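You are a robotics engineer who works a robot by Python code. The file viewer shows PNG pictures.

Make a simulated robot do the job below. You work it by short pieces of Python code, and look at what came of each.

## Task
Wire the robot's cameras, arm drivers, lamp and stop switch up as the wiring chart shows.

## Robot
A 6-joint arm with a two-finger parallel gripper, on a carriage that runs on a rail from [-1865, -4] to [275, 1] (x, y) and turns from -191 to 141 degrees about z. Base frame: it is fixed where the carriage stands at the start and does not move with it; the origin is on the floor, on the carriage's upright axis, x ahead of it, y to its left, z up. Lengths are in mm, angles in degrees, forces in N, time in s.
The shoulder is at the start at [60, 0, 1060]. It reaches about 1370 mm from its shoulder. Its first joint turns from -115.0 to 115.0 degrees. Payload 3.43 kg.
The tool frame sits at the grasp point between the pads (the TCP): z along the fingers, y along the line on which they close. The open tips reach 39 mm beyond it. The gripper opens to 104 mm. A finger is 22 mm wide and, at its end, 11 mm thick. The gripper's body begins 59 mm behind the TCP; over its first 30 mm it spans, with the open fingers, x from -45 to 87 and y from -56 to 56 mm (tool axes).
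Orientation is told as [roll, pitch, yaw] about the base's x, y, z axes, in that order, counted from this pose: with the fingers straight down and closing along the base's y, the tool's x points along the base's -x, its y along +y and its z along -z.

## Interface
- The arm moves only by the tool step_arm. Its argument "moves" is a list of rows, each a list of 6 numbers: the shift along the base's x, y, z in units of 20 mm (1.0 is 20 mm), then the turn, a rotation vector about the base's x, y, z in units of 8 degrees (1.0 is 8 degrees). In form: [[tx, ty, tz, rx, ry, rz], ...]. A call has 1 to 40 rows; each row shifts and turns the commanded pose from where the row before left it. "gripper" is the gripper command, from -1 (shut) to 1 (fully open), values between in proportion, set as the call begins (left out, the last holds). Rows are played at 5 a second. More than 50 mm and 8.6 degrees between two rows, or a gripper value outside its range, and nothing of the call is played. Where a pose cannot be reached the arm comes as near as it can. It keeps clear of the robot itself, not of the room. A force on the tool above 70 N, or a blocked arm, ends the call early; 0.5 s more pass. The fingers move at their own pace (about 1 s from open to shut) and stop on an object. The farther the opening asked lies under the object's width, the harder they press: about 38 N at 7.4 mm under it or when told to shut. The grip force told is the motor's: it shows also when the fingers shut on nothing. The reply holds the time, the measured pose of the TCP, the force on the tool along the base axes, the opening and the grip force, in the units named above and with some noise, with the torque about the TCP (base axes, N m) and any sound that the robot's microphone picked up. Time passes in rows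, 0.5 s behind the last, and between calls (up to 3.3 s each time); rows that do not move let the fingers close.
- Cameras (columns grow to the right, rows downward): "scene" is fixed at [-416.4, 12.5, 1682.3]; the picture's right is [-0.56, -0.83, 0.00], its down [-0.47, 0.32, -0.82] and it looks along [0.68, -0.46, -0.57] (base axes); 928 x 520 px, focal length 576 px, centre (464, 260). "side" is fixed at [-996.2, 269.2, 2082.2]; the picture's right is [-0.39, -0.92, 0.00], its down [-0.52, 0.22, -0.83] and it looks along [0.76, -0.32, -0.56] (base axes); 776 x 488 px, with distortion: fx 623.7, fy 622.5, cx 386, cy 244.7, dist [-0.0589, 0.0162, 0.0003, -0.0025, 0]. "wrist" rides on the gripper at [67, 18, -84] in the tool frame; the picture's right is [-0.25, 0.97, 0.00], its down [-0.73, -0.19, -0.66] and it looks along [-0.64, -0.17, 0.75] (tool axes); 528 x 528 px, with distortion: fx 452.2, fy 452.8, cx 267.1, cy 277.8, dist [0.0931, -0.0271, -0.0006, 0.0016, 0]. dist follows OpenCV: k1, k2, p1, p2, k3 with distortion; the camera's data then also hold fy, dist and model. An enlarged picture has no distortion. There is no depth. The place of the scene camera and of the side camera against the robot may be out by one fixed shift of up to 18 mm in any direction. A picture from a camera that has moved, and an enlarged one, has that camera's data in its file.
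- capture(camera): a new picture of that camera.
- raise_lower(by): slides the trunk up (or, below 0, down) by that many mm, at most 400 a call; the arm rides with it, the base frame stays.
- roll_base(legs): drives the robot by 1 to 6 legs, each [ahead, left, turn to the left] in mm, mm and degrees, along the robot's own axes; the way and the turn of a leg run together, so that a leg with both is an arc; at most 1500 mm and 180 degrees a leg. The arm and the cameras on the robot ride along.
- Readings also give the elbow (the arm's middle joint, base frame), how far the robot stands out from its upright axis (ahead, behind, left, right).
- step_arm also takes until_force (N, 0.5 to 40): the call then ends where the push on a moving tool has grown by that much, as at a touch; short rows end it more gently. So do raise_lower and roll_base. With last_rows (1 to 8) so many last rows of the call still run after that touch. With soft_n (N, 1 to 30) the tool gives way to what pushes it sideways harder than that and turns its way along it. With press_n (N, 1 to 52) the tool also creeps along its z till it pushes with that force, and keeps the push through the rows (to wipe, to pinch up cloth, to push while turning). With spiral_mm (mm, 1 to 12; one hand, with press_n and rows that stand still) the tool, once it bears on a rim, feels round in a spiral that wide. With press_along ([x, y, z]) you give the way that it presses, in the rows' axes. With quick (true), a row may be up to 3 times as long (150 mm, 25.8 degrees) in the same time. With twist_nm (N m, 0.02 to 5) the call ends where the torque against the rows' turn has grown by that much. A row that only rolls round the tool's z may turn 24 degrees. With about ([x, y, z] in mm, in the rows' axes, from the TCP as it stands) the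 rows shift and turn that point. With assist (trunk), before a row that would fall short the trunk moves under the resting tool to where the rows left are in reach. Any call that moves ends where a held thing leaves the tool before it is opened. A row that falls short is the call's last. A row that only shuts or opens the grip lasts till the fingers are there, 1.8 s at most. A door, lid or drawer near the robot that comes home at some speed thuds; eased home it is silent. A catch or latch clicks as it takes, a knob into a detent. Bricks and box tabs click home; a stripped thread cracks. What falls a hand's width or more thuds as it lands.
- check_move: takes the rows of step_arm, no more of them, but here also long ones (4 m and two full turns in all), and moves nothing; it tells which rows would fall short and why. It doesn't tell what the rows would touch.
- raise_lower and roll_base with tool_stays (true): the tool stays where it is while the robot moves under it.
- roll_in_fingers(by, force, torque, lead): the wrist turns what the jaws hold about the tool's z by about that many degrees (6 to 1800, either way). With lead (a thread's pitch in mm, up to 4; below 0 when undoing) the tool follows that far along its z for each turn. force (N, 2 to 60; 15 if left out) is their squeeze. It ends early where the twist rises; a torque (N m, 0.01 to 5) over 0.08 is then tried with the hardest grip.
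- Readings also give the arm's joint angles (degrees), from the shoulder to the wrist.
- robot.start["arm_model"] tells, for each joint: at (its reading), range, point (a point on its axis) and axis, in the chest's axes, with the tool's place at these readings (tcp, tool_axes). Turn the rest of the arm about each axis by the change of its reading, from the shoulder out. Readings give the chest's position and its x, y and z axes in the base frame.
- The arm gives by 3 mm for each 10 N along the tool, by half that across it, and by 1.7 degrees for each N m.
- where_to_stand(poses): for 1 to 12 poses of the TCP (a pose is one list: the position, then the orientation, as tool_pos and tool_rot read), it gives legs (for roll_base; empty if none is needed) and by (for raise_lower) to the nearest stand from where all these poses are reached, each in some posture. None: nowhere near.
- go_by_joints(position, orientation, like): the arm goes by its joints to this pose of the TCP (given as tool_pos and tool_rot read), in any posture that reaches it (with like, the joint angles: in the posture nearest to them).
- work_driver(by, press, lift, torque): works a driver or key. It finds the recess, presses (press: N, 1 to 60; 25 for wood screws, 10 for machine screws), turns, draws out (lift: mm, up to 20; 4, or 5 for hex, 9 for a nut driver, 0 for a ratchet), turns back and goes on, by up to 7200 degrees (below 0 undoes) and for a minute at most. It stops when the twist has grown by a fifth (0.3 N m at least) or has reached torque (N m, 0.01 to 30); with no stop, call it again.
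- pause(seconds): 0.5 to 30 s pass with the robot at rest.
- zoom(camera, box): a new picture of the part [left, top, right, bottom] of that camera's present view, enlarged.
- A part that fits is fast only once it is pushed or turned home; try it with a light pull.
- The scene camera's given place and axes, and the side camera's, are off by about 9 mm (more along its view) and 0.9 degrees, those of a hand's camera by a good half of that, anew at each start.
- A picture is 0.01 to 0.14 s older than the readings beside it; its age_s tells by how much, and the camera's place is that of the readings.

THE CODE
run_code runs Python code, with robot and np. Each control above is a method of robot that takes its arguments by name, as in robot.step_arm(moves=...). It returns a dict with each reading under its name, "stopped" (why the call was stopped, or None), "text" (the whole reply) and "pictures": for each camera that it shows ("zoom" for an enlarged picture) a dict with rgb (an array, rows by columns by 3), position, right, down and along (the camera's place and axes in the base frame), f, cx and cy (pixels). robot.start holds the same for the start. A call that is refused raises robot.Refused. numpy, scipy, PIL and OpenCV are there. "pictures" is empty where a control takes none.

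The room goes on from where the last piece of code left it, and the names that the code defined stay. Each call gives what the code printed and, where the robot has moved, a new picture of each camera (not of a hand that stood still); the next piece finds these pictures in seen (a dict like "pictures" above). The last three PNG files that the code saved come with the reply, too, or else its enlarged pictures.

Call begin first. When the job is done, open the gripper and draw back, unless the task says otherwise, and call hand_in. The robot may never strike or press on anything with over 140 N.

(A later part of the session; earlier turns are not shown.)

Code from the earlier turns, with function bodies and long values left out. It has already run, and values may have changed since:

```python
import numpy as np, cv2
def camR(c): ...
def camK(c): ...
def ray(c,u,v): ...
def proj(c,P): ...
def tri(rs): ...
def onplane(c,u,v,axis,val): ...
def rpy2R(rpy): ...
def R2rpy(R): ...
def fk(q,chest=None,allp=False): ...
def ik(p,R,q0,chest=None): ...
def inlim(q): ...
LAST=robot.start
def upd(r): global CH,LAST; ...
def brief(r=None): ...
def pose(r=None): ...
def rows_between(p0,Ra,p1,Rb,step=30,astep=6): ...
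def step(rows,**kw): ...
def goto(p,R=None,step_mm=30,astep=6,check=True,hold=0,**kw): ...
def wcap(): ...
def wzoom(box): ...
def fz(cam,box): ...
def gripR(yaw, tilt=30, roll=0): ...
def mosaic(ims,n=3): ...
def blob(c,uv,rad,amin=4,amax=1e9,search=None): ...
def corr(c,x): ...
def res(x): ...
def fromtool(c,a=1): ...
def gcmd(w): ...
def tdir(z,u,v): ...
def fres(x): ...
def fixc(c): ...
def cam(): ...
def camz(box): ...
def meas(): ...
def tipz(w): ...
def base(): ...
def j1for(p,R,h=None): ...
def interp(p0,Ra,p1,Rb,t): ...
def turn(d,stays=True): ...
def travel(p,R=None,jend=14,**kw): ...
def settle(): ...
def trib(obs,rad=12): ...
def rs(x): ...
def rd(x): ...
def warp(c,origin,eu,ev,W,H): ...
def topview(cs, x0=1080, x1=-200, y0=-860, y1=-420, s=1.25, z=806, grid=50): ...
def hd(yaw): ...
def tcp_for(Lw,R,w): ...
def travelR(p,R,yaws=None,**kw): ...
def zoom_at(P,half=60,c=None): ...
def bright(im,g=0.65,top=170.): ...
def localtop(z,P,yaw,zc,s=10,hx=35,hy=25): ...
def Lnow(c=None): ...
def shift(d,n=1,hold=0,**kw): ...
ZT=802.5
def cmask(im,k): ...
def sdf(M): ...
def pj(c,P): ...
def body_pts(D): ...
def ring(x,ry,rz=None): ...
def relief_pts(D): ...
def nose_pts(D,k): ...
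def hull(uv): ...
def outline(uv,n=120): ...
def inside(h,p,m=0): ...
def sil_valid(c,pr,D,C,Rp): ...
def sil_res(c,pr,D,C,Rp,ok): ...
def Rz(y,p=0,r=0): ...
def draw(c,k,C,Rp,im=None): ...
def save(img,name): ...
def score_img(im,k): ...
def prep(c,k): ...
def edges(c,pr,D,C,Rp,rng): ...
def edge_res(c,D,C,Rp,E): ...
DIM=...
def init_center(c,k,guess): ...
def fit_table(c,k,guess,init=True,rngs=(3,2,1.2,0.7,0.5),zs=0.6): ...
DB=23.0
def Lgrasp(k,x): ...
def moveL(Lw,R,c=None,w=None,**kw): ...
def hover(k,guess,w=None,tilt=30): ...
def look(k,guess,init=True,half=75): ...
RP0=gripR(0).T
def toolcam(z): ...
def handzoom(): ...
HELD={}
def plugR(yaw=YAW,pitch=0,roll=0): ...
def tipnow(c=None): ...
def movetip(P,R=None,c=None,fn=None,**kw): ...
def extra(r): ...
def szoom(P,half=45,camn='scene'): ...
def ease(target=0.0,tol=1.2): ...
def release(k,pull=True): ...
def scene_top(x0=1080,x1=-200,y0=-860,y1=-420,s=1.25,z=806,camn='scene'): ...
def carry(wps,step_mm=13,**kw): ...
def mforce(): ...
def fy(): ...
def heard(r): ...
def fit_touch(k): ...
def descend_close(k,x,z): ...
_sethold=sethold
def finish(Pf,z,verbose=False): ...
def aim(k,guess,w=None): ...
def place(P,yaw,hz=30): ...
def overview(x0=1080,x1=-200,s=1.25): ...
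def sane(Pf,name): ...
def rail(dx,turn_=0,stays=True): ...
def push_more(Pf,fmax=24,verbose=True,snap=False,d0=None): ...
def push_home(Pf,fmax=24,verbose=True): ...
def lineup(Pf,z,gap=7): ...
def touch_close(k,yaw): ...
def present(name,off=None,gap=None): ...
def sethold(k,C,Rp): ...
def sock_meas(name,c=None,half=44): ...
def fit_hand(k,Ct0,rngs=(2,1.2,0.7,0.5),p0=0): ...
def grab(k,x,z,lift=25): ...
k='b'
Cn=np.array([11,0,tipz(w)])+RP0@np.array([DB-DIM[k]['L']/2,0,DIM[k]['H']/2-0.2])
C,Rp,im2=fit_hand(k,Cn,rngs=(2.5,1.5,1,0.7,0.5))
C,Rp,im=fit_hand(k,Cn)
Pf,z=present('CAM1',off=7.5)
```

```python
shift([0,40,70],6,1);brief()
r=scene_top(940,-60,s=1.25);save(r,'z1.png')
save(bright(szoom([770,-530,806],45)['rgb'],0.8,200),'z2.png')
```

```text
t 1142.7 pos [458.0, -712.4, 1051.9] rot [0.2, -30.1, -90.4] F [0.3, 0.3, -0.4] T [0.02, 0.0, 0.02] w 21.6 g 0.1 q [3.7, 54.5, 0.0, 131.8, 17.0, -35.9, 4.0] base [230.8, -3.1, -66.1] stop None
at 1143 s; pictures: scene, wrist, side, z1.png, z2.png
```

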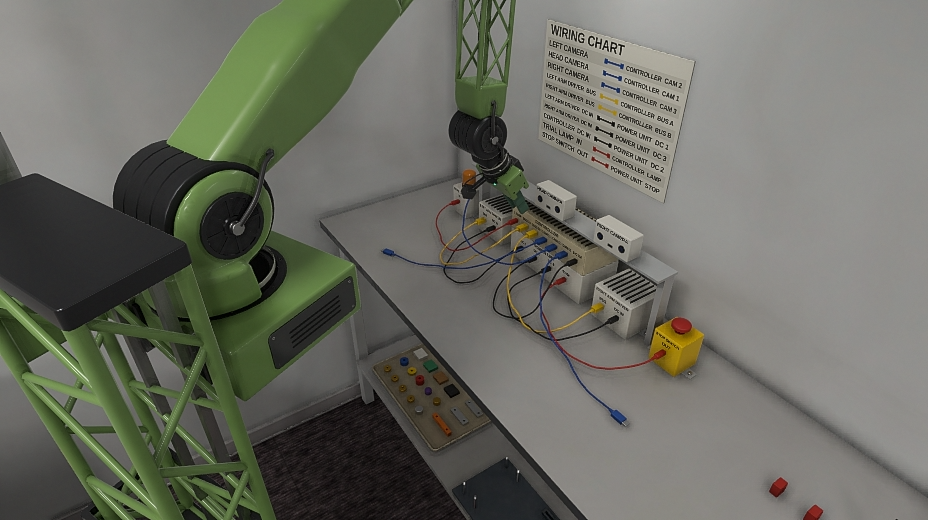

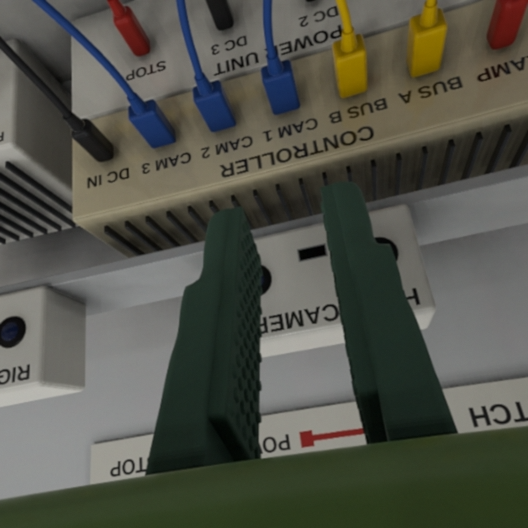

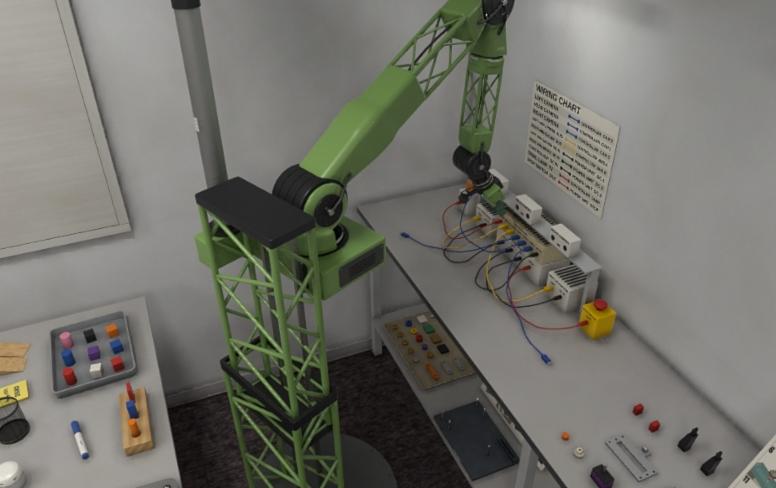

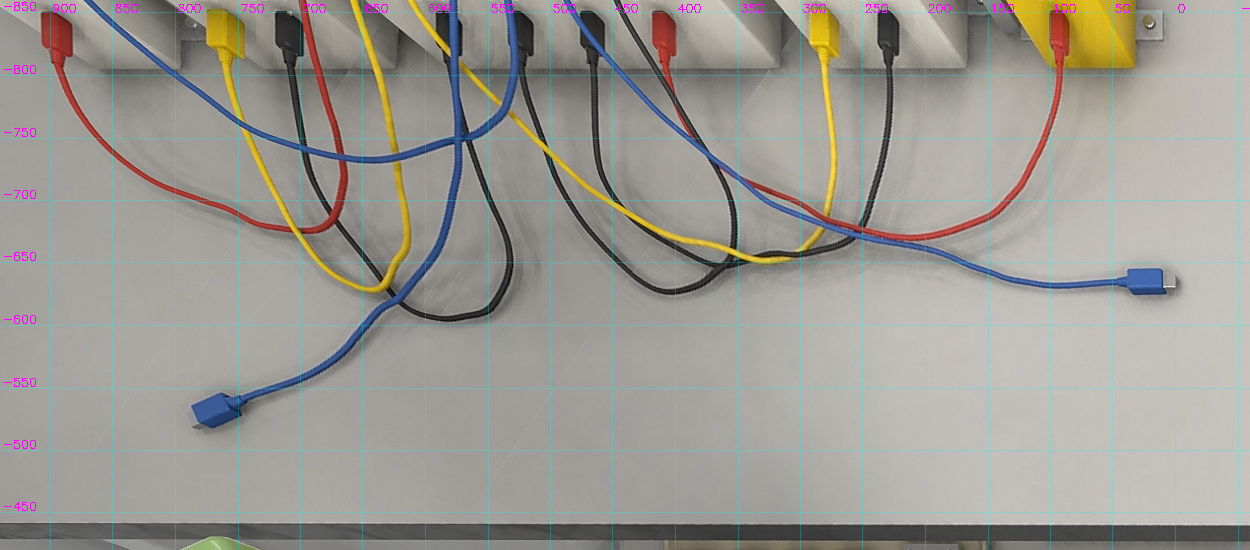

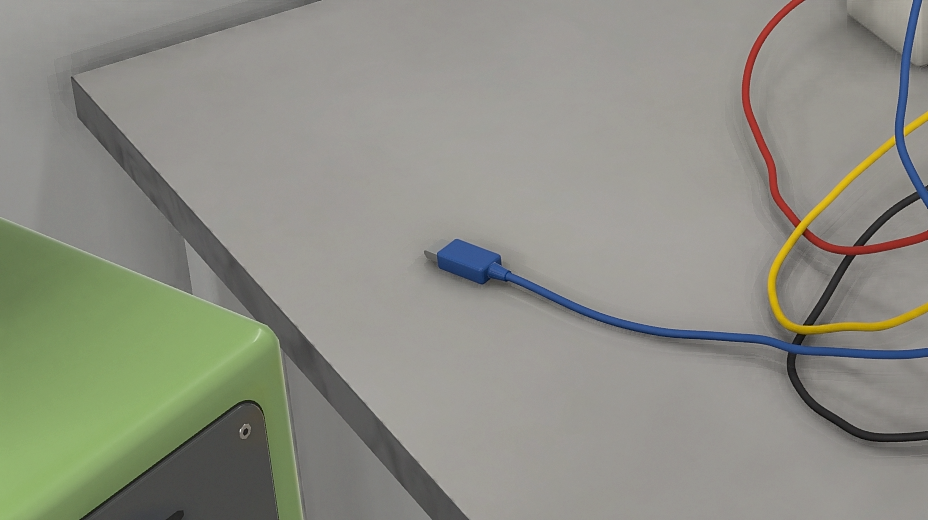

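```python
travel([640,-590,1060],gripR(-35),gripper=gcmd(28),jend=18);brief()
travel([750,-538,940],gripR(22),gripper=gcmd(28),jend=14);brief()
k='b';x,z=aim(k,(768,-531,22));print(x);brief()
```

```text
t 1145.2 pos [638.1, -589.0, 1060.8] rot [0.1, -29.9, -34.9] F [-0.2, 0.2, 0.7] T [0.01, 0.0, -0.01] w 27.9 g 0.0 q [-8.1, 53.8, 0.0, 135.2, -18.5, -38.3, -5.6] base [230.8, -3.1, -66.1] stop None
t 1147.6 pos [750.5, -537.1, 940.8] rot [-0.1, -29.5, 22.2] F [0.1, -0.1, 1.0] T [-0.02, 0.0, -0.06] w 27.9 g 0.1 q [-13.4, 64.9, 0.0, 119.4, -67.7, -31.0, -8.2] base [230.8, -3.1, -66.1] stop None
fit [ 769.57 -534.07  807.29   21.6 ] 64
fit [ 772.03 -532.88  807.29   23.13] 91
[ 770.77 -533.4   807.29   22.36]
t 1151.8 pos [758.0, -537.5, 844.8] rot [0.0, -29.8, 21.9] F [-0.1, 0.5, 0.9] T [-0.02, 0.02, 0.03] w 27.9 g 0.0 q [-1.2, 73.1, 0.0, 114.5, -63.4, -32.5, -13.7] base [229.5, -0.2, -54.4] stop None
at 1152 s; pictures: scene, wrist, side, z1.png
```

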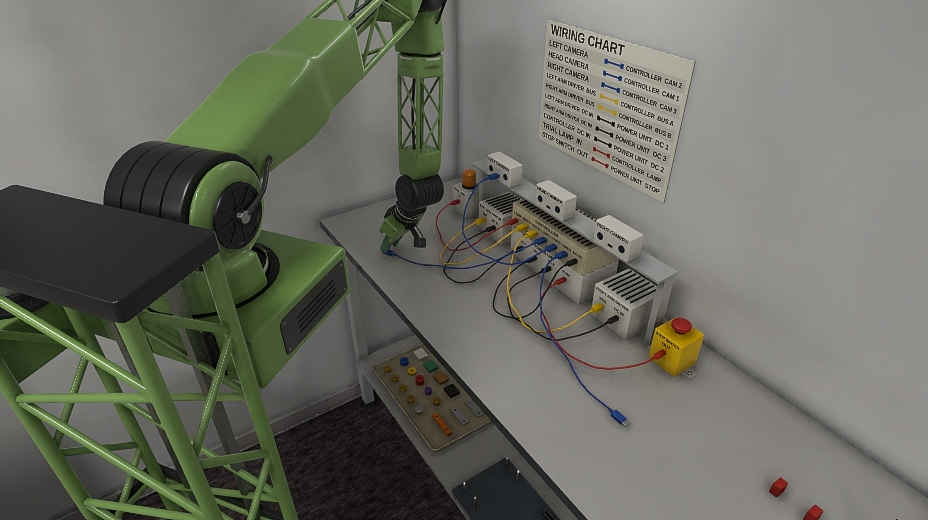

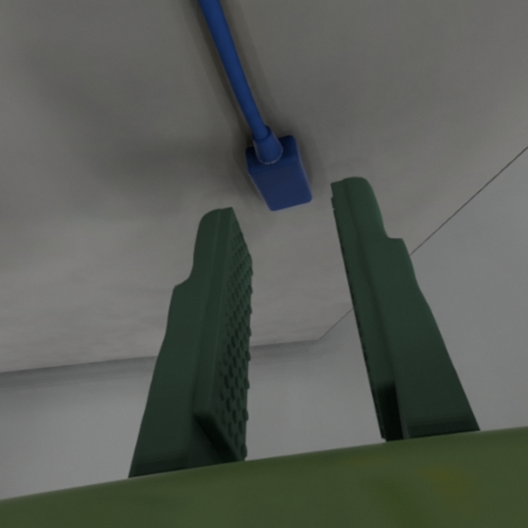

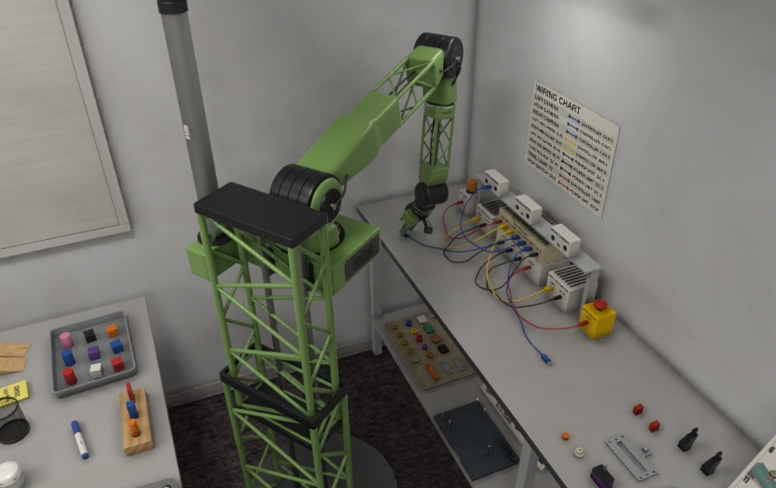

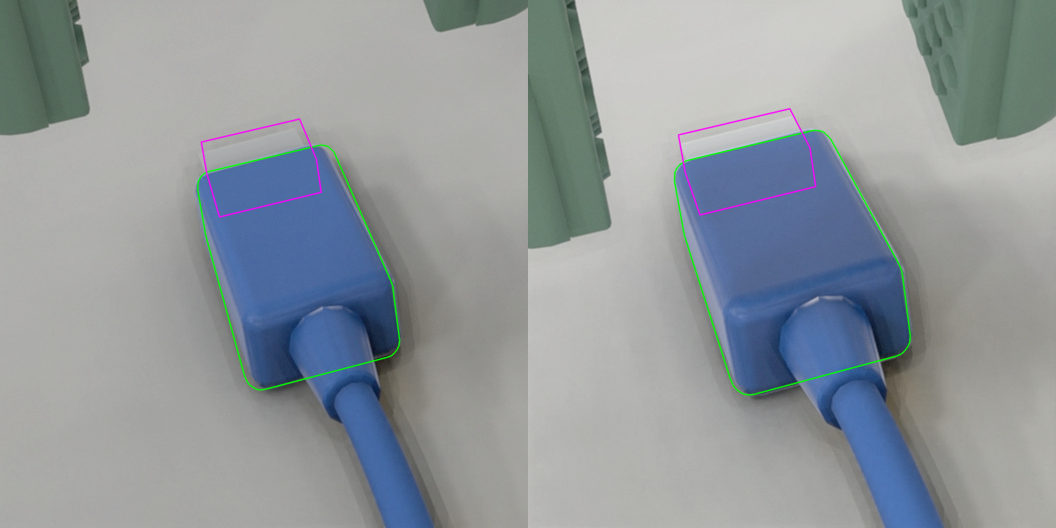

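```python
def settle_touch():
    for i in range(4):
        F=mforce()
        if F[2]>3.0:break
        shift([0,0,-0.6],1,2)
    print('touch',Lnow(),F)
def grab2(k,x,z):
    W=DIM[k]['W'];R=gripR(x[3])
    moveL(Lgrasp(k,x)+[0,0,5.5],R,c=z,w=W+6,step_mm=6,hold=2,gripper=gcmd(W+6.5),until_force=4)
    if LAST['stopped']: brief();raise RuntimeError('early touch')
    shift([0,0,-11],11,until_force=2)
    if abs(Lnow()[2]-ZT)>2.6: raise RuntimeError('touch at odd height')
    settle_touch();e,sc,im=fit_touch(k);print('at touch',e,sc)
    if sc>25 and (abs(e[0]+0.6)>1.0 or abs(e[1])>1.2):
        a=hd(x[3]);b=np.array([-a[1],a[0],0]);d=a*np.clip(e[0]+0.6,-4,4.5)+b*np.clip(e[1],-2,2)
        step([[0,0,2.7/20,0,0,0],list(d/40)+[0,0,0],list(d/40)+[0,0,0],[0]*6,[0]*6]);shift([0,0,-6],6,until_force=2)
        settle_touch();e,sc,im=fit_touch(k);print('  again',e,sc)
    step([[0]*6]*3,gripper=-1);print('closed',LAST['grip_width'],LAST['grasp_force'],LAST['ft_force'])
    step([[0]*6]*2);w=LAST['grip_width']
    if abs(w-W)>1.8: raise RuntimeError('odd width %s'%w)
    Cn=np.array([11,0,tipz(w)])+RP0@np.array([DB-DIM[k]['L']/2,0,DIM[k]['H']/2-0.2]);HELD['Cn']=Cn;_sethold(k,Cn,RP0)
    ims=[im]
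    for dz in (3,6,22):
        shift([0,0,dz],max(3,dz//3),2);print(dz,LAST['grip_width'],LAST['ft_force'],LAST['stopped'])
        C,Rp,im=fit_hand(k,Cn,rngs=(2.5,1.5,1,0.7,0.5));ims.append(im)
    sethold(k,C,Rp);save(np.vstack([np.hstack(ims[:2]),np.hstack(ims[2:])]),'z1.png')
x[3]=23.0
grab2('b',x,z);brief()
```

```text
touch [ 762.94 -537.01  801.98] [0.25 0.18 3.54]
at touch [ 1.55  0.11 -2.19 -0.  ] 58
touch [ 766.41 -536.5   801.94] [0.34 0.37 3.2 ]
  again [-0.9   0.23  0.61 -0.01] 86
closed 15.6 37.8 [0.1, 0.8, 0.1]
3 15.6 [-0.1, 0.1, -0.7] None
hand fit d(along,up,pitch,y) [-0.22 -0.91 -0.32  0.  ] n 40 34
6 15.6 [-0.3, 0.2, -0.3] None
hand fit d(along,up,pitch,y) [-0.23 -0.9  -0.31 -0.  ] n 40 36
22 15.6 [0.2, 0.0, -0.1] None
hand fit d(along,up,pitch,y) [-0.22 -0.91 -0.29  0.01] n 40 36
t 1165.0 pos [761.5, -535.4, 855.5] rot [-0.1, -30.6, 22.6] F [0.2, 0.0, -0.1] T [-0.02, 0.02, -0.02] w 15.6 g 38.0 q [-1.3, 72.3, 0.0, 114.8, -65.2, -32.9, -12.6] base [229.5, -0.2, -54.4] stop None
at 1165 s; pictures: scene, wrist, side, z1.png
```

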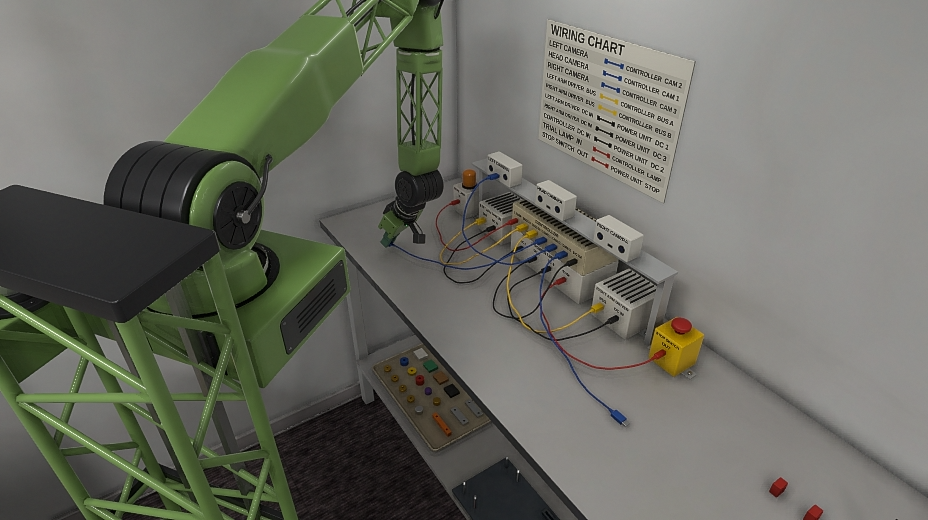

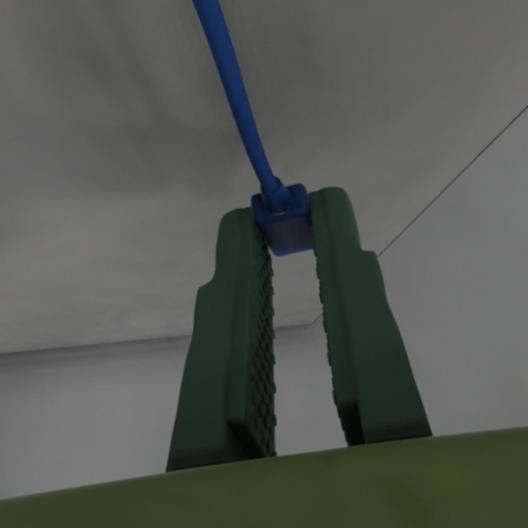

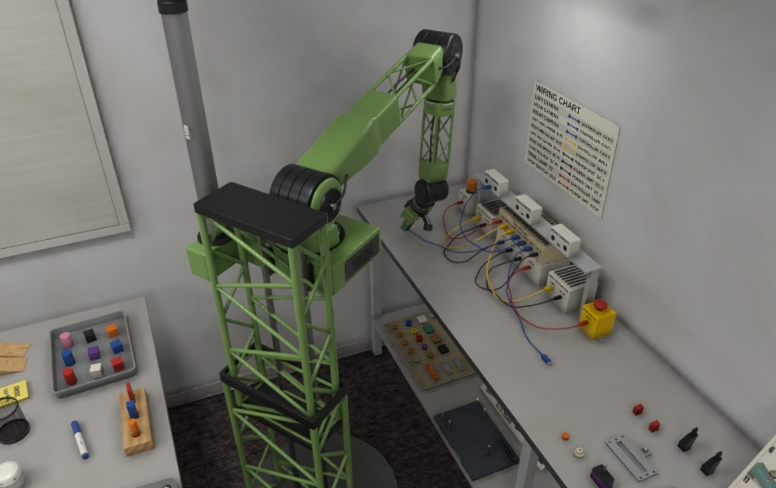

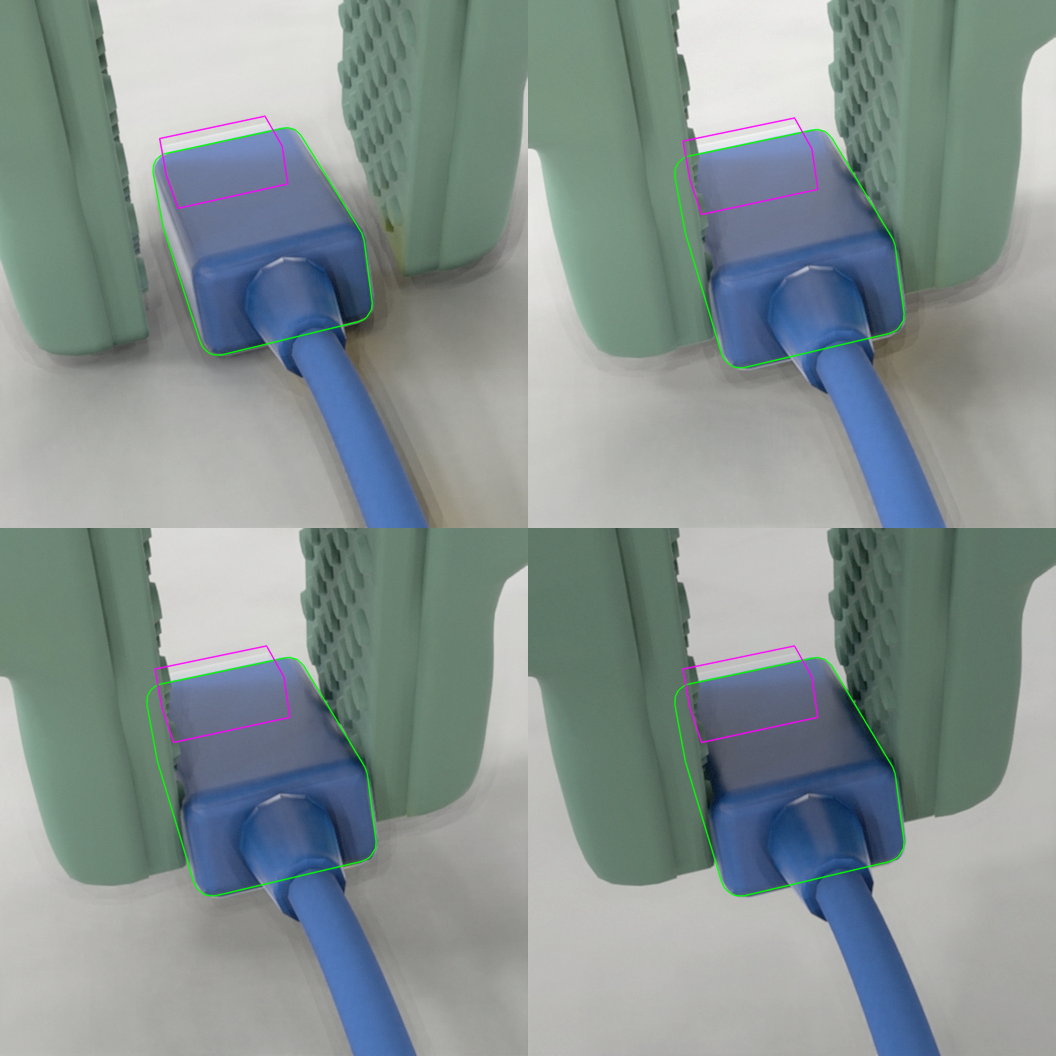

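```python
carry([([735,-560,895],-5),([635,-625,975],-50)],step_mm=9)
C,Rp,im=fit_hand(k,HELD['Cn']);sethold(k,C,Rp)
carry([([525,-695,1015],-80),([464,-755,1010],-90)],step_mm=9)
Pf,z=present('HEAD',off=7.5);sane(Pf,'HEAD');print(Pf);brief()
```

```text
hand fit d(along,up,pitch,y) [-0.29 -0.89 -0.22 -0.01] n 41 37
hand fit d(along,up,pitch,y) [-0.19 -0.95 -0.12  0.01] n 43 37
tip change in hand [ 0.1   0.   -0.02]
HEAD on plane [ 454.68 -807.6  1008.17] size [13.34  5.78] size depth -1.8 fused [ 454.8  -806.72 1008.47]
tip-socket [ 7.91 24.93 -2.94] [0.0, 0.0, 0.2]
[ 454.8  -806.72 1008.47]
t 1180.1 pos [465.3, -746.5, 1026.5] rot [-0.2, -30.5, -90.3] F [0.0, 0.0, 0.2] T [-0.01, 0.03, -0.02] w 15.6 g 37.8 q [-0.2, 57.2, 0.0, 126.7, 19.0, -34.0, 2.1] base [228.2, -0.9, -70.1] stop None
at 1180 s; pictures: scene, wrist, side, z1.png
```

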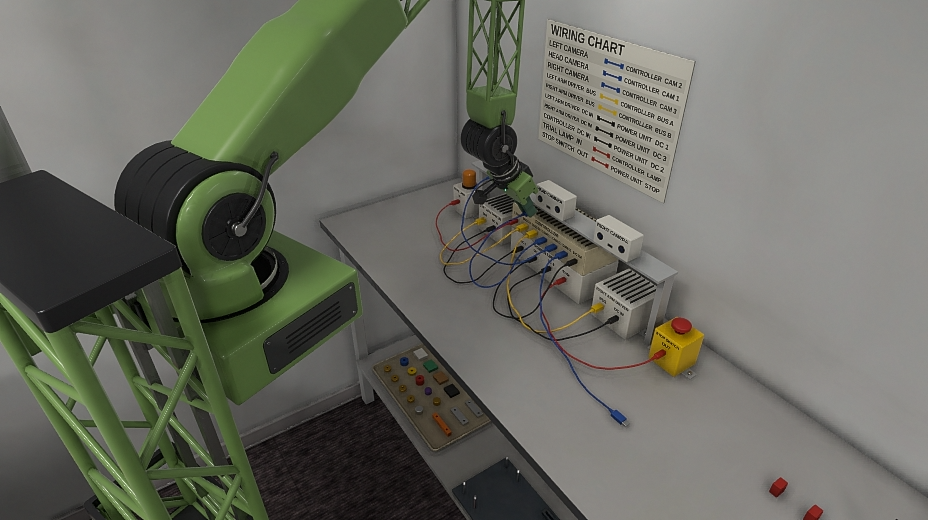

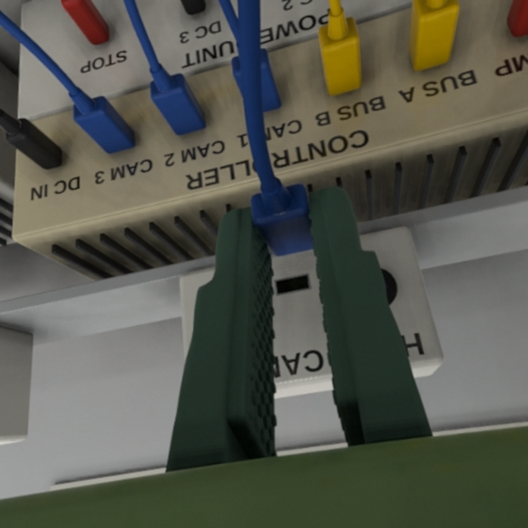

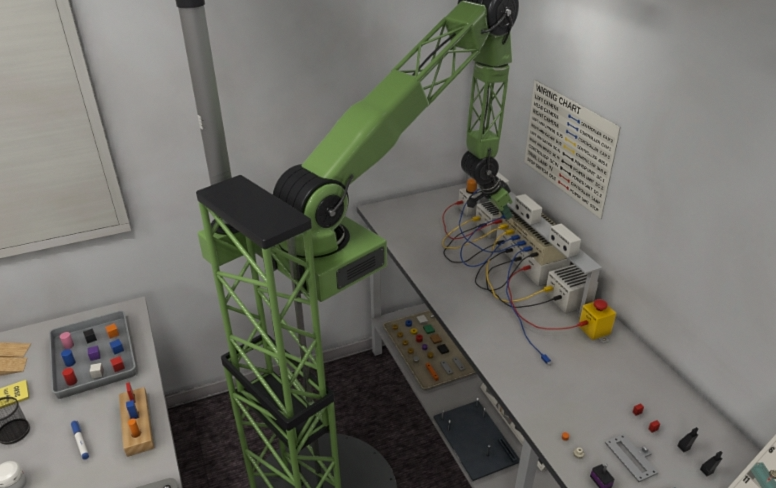

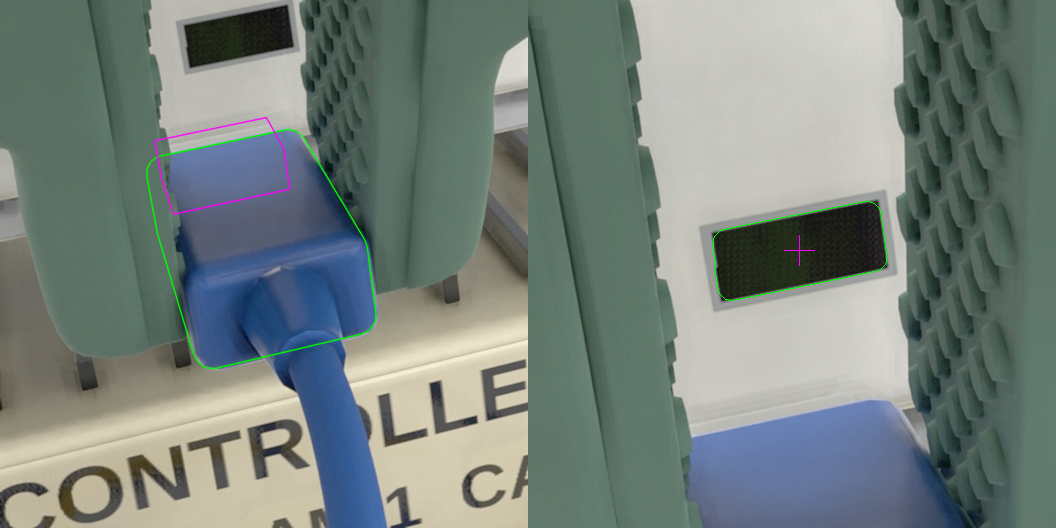

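```python
ok=finish(Pf,z);brief()
```

```text
lined up [0.07 7.54 0.4 ] [0.2, 0.3, -0.1] None
first touch at depth 7.0 []
RESULT home depth 14.2 [ -0.   -14.18  -1.57] [ 1.73 19.89 -1.11]
pull test -3.5 N, moved 0.5 ['mean force: [0.8, -3.49, -0.07]']
open 21.6 [0.1, -0.1, -0.5]
back [-0.3, 0.1, -0.7] []
t 1205.1 pos [456.6, -751.0, 1072.0] rot [0.2, -29.8, -90.4] F [-0.3, 0.1, -0.7] T [0.0, 0.01, -0.01] w 21.6 g 0.1 q [0.8, 52.7, 0.0, 127.3, 19.5, -30.0, 0.2] base [228.2, -0.9, -70.1] stop None
at 1205 s; pictures: scene, wrist, side, z2.png
```

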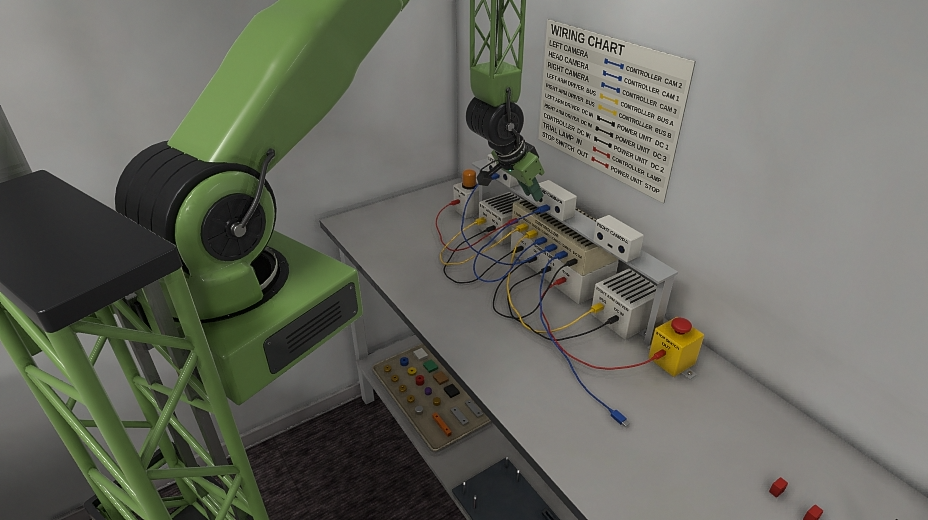

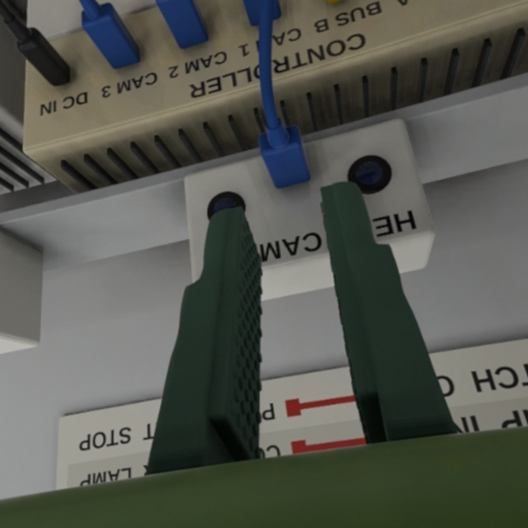

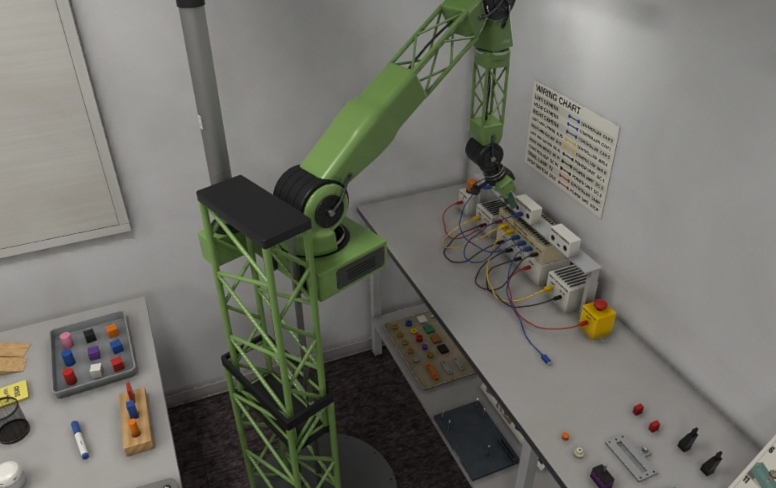

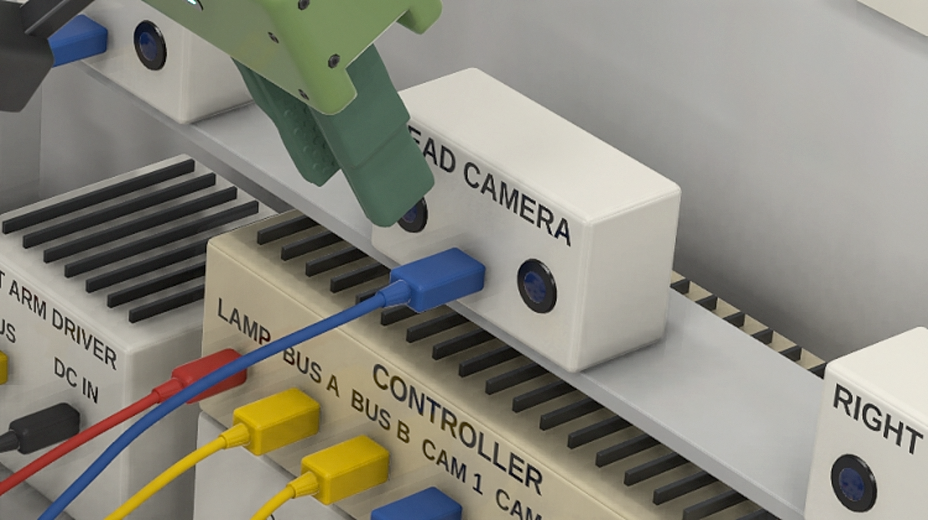

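```python
shift([0,30,25],3,0)
travel([300,-700,1085],gripR(-110),gripper=gcmd(28),jend=18);brief()
travel([45,-637,945],gripR(-179),gripper=gcmd(28),jend=14);brief()
k='b';x,z=aim(k,(25,-635,-179));print(x);brief()
```

```text
t 1207.7 pos [299.6, -700.5, 1086.8] rot [0.2, -30.2, -109.9] F [-0.4, -0.3, 0.7] T [0.01, 0.02, 0.01] w 27.6 g 0.0 q [11.2, 51.3, 0.0, 136.7, 23.1, -37.5, 6.6] base [228.2, -0.9, -70.1] stop None
t 1214.8 pos [45.7, -636.6, 942.8] rot [0.1, -30.1, -178.8] F [-0.6, 1.5, 0.1] T [0.0, 0.0, 0.01] w 27.6 g 0.0 q [2.0, 65.0, 0.0, 129.0, 60.4, -34.7, 25.1] base [233.7, 3.3, -95.0] stop None
fit [  25.4  -635.72  807.28 -180.36] 65
fit [  24.21 -635.68  807.28 -180.79] 68
[  24.8  -635.68  807.28 -180.57]
t 1216.9 pos [36.8, -637.6, 846.0] rot [-0.3, -29.9, 179.9] F [0.5, -0.7, -0.4] T [0.02, 0.01, 0.0] w 27.6 g 0.0 q [2.8, 73.9, 0.0, 123.2, 57.6, -35.9, 29.3] base [233.7, 3.3, -95.0] stop None
at 1217 s; pictures: scene, wrist, side, z1.png
```

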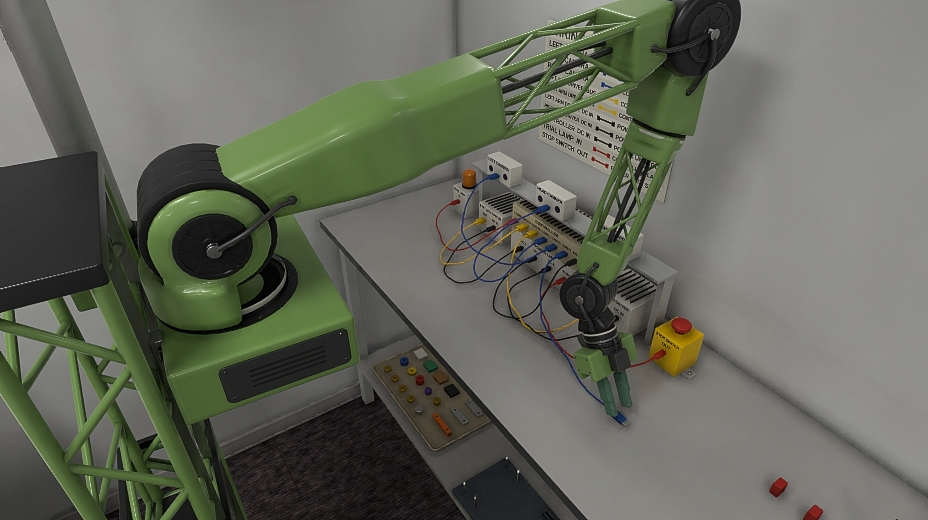

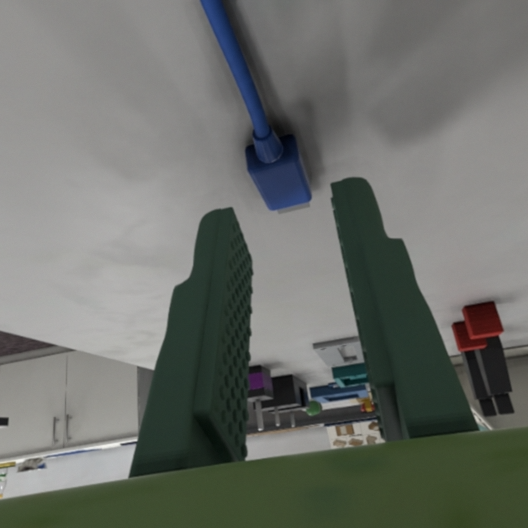

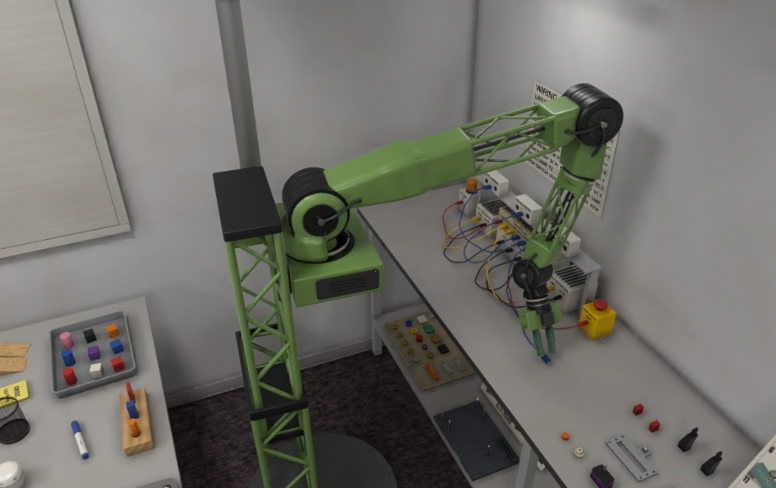

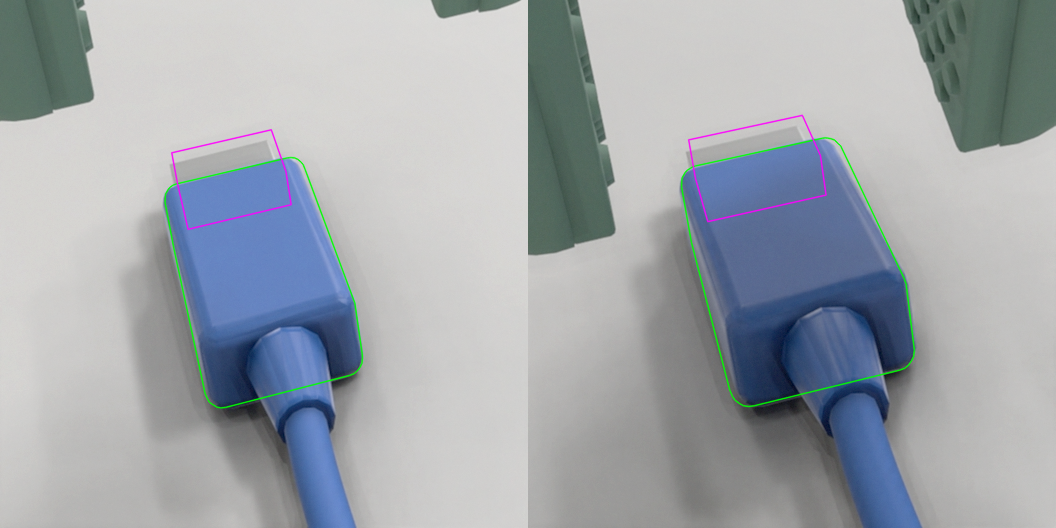

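```python
x[3]=-180.0
grab2('b',x,z);brief()
```

```text
touch [  34.15 -634.37  801.83] [-0.53  0.37  3.13]
at touch [ 1.76  0.96  0.85 -0.  ] 90
touch [  32.35 -636.16  802.17] [-0.36  0.23  3.59]
  again [-0.67 -0.01  0.92 -0.  ] 96
closed 16.7 37.9 [-0.9, -0.1, 0.9]
3 16.7 [0.3, 0.6, 0.8] None
hand fit d(along,up,pitch,y) [-0.56 -0.25  0.93 -0.05] n 40 39
6 16.7 [0.0, -0.7, 0.3] None
hand fit d(along,up,pitch,y) [-0.5  -0.29  0.97 -0.04] n 40 39
22 16.7 [0.7, 0.4, 0.6] None
hand fit d(along,up,pitch,y) [-0.59 -0.24  0.89 -0.05] n 40 40
t 1230.5 pos [32.9, -637.3, 857.1] rot [-0.1, -30.0, 179.8] F [0.7, 0.4, 0.6] T [0.02, 0.0, -0.02] w 16.7 g 37.5 q [3.1, 72.9, 0.0, 123.9, 57.7, -35.9, 28.8] base [233.6, 3.3, -95.0] stop None
at 1231 s; pictures: scene, wrist, side, z1.png
```

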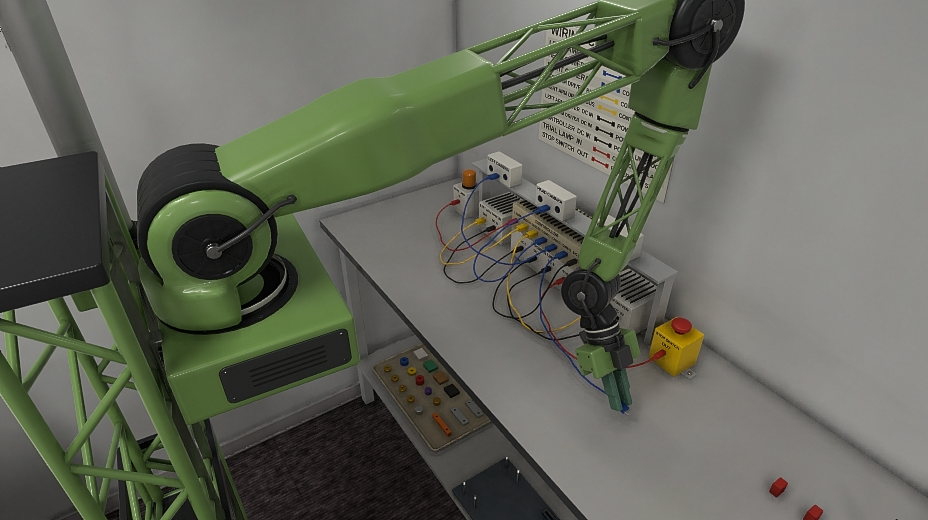

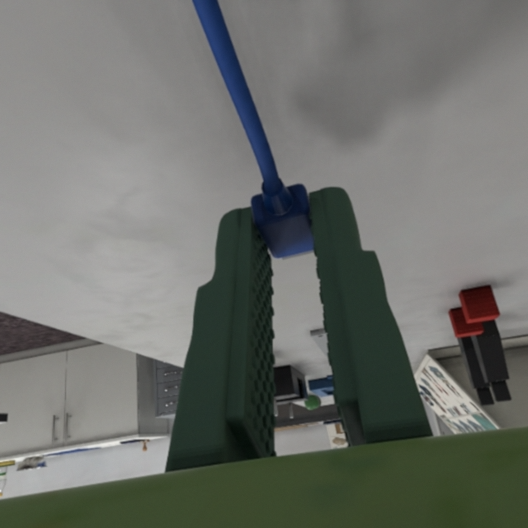

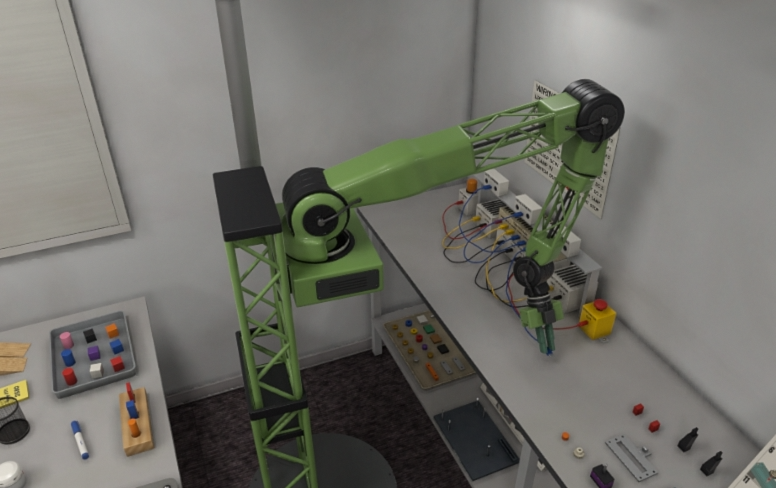

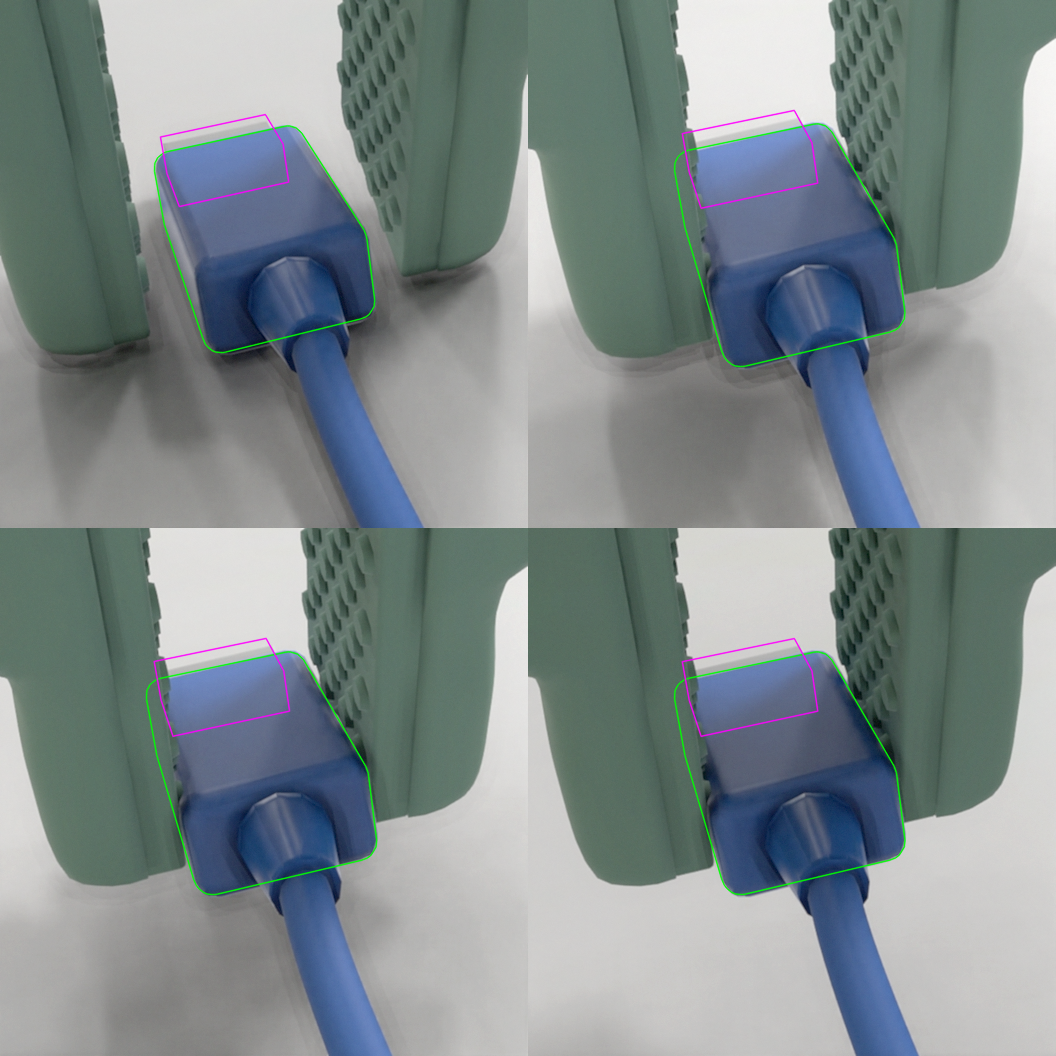

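```python
carry([([45,-650,900],-170),([135,-685,975],-130)],step_mm=9)
C,Rp,im=fit_hand(k,HELD['Cn']);sethold(k,C,Rp)
carry([([220,-725,1012],-100),([262,-760,1010],-90)],step_mm=9)
Pf,z=present('RCAM',off=7.5);sane(Pf,'RCAM');print(Pf);brief()
```

```text
hand fit d(along,up,pitch,y) [-0.55 -0.29  0.75 -0.04] n 40 40
hand fit d(along,up,pitch,y) [-0.6  -0.26  0.66 -0.04] n 42 42
tip change in hand [-0.04  0.   -0.01]
RCAM on plane [ 254.29 -807.6  1009.02] size [13.23  5.71] size depth 0.1 fused [ 254.23 -808.07 1008.84]
tip-socket [ 7.1  24.99  0.24] [0.8, 0.7, -0.5]
[ 254.23 -808.07 1008.84]
t 1240.6 pos [263.8, -748.6, 1028.4] rot [0.1, -29.2, -90.3] F [0.8, 0.7, -0.5] T [-0.03, -0.02, 0.0] w 16.7 g 37.8 q [-9.0, 56.7, 0.0, 131.2, 3.5, -37.2, 0.9] base [233.6, 3.3, -95.0] stop None
at 1241 s; pictures: scene, wrist, side, z1.png
```

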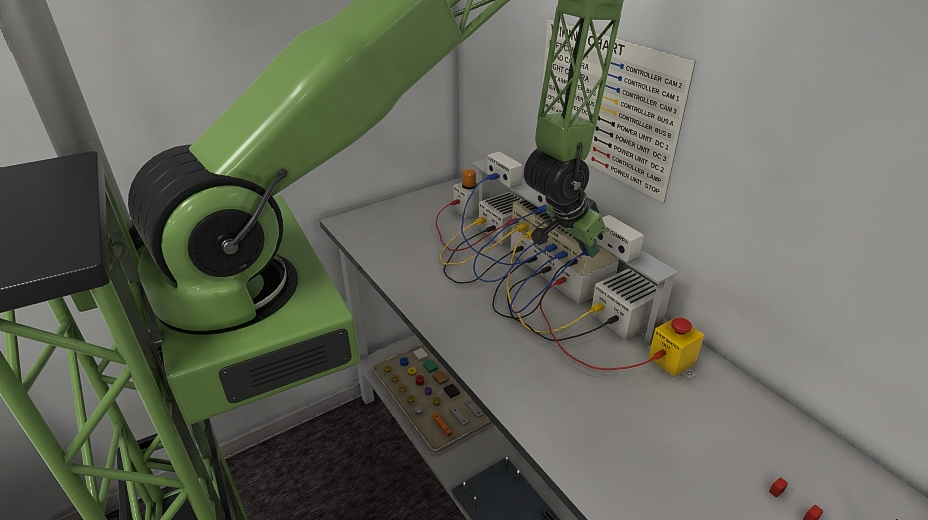

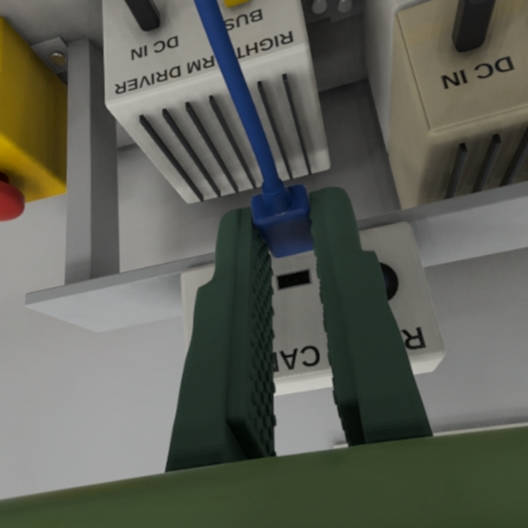

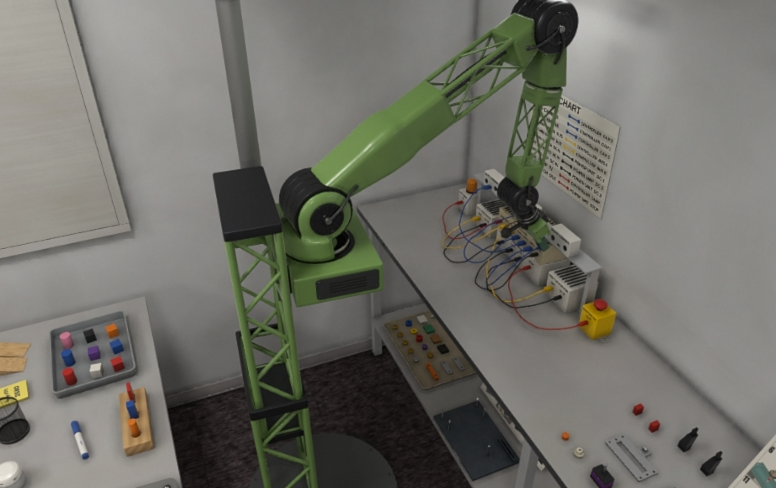

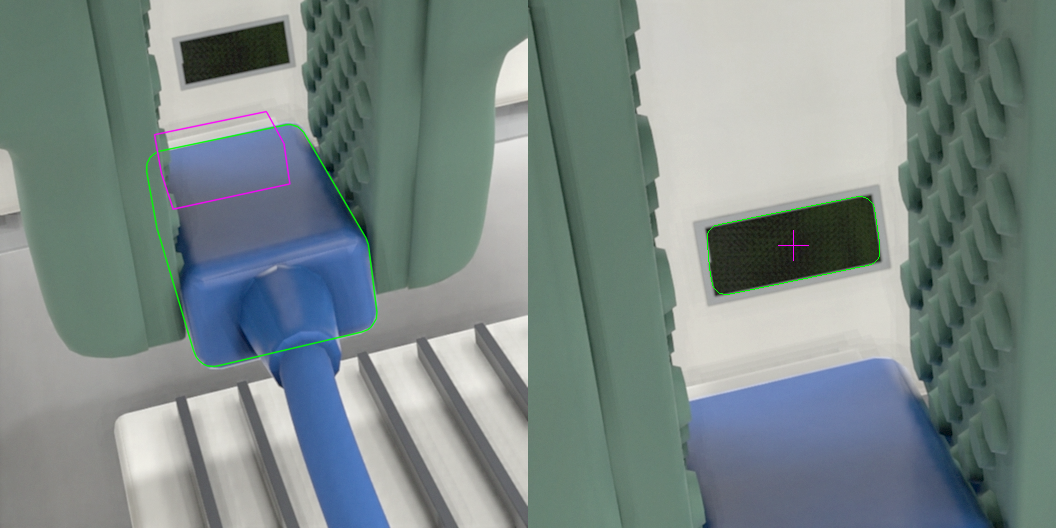

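```python
ok=finish(Pf,z);brief()
```

```text
lined up [ 1.15  7.91 -0.87] [-0.4, -0.9, -0.8] None
first touch at depth 4.9 []
RESULT home depth 10.8 [  0.22 -10.79  -0.87] [-0.33 20.57 -1.55]
pull test -2.2 N, moved 0.6 ['mean force: [-1.72, -2.19, -0.28]']
open 21.5 [0.1, -0.1, -0.3]
back [-0.4, -0.3, 0.0] []
t 1264.4 pos [257.4, -752.9, 1070.5] rot [0.1, -29.4, -90.3] F [-0.4, -0.3, 0.0] T [-0.02, 0.02, -0.04] w 21.5 g 0.0 q [-8.2, 52.5, 0.0, 131.7, 2.8, -33.7, 0.6] base [233.6, 3.3, -95.0] stop None
at 1264 s; pictures: scene, wrist, side, z2.png
```

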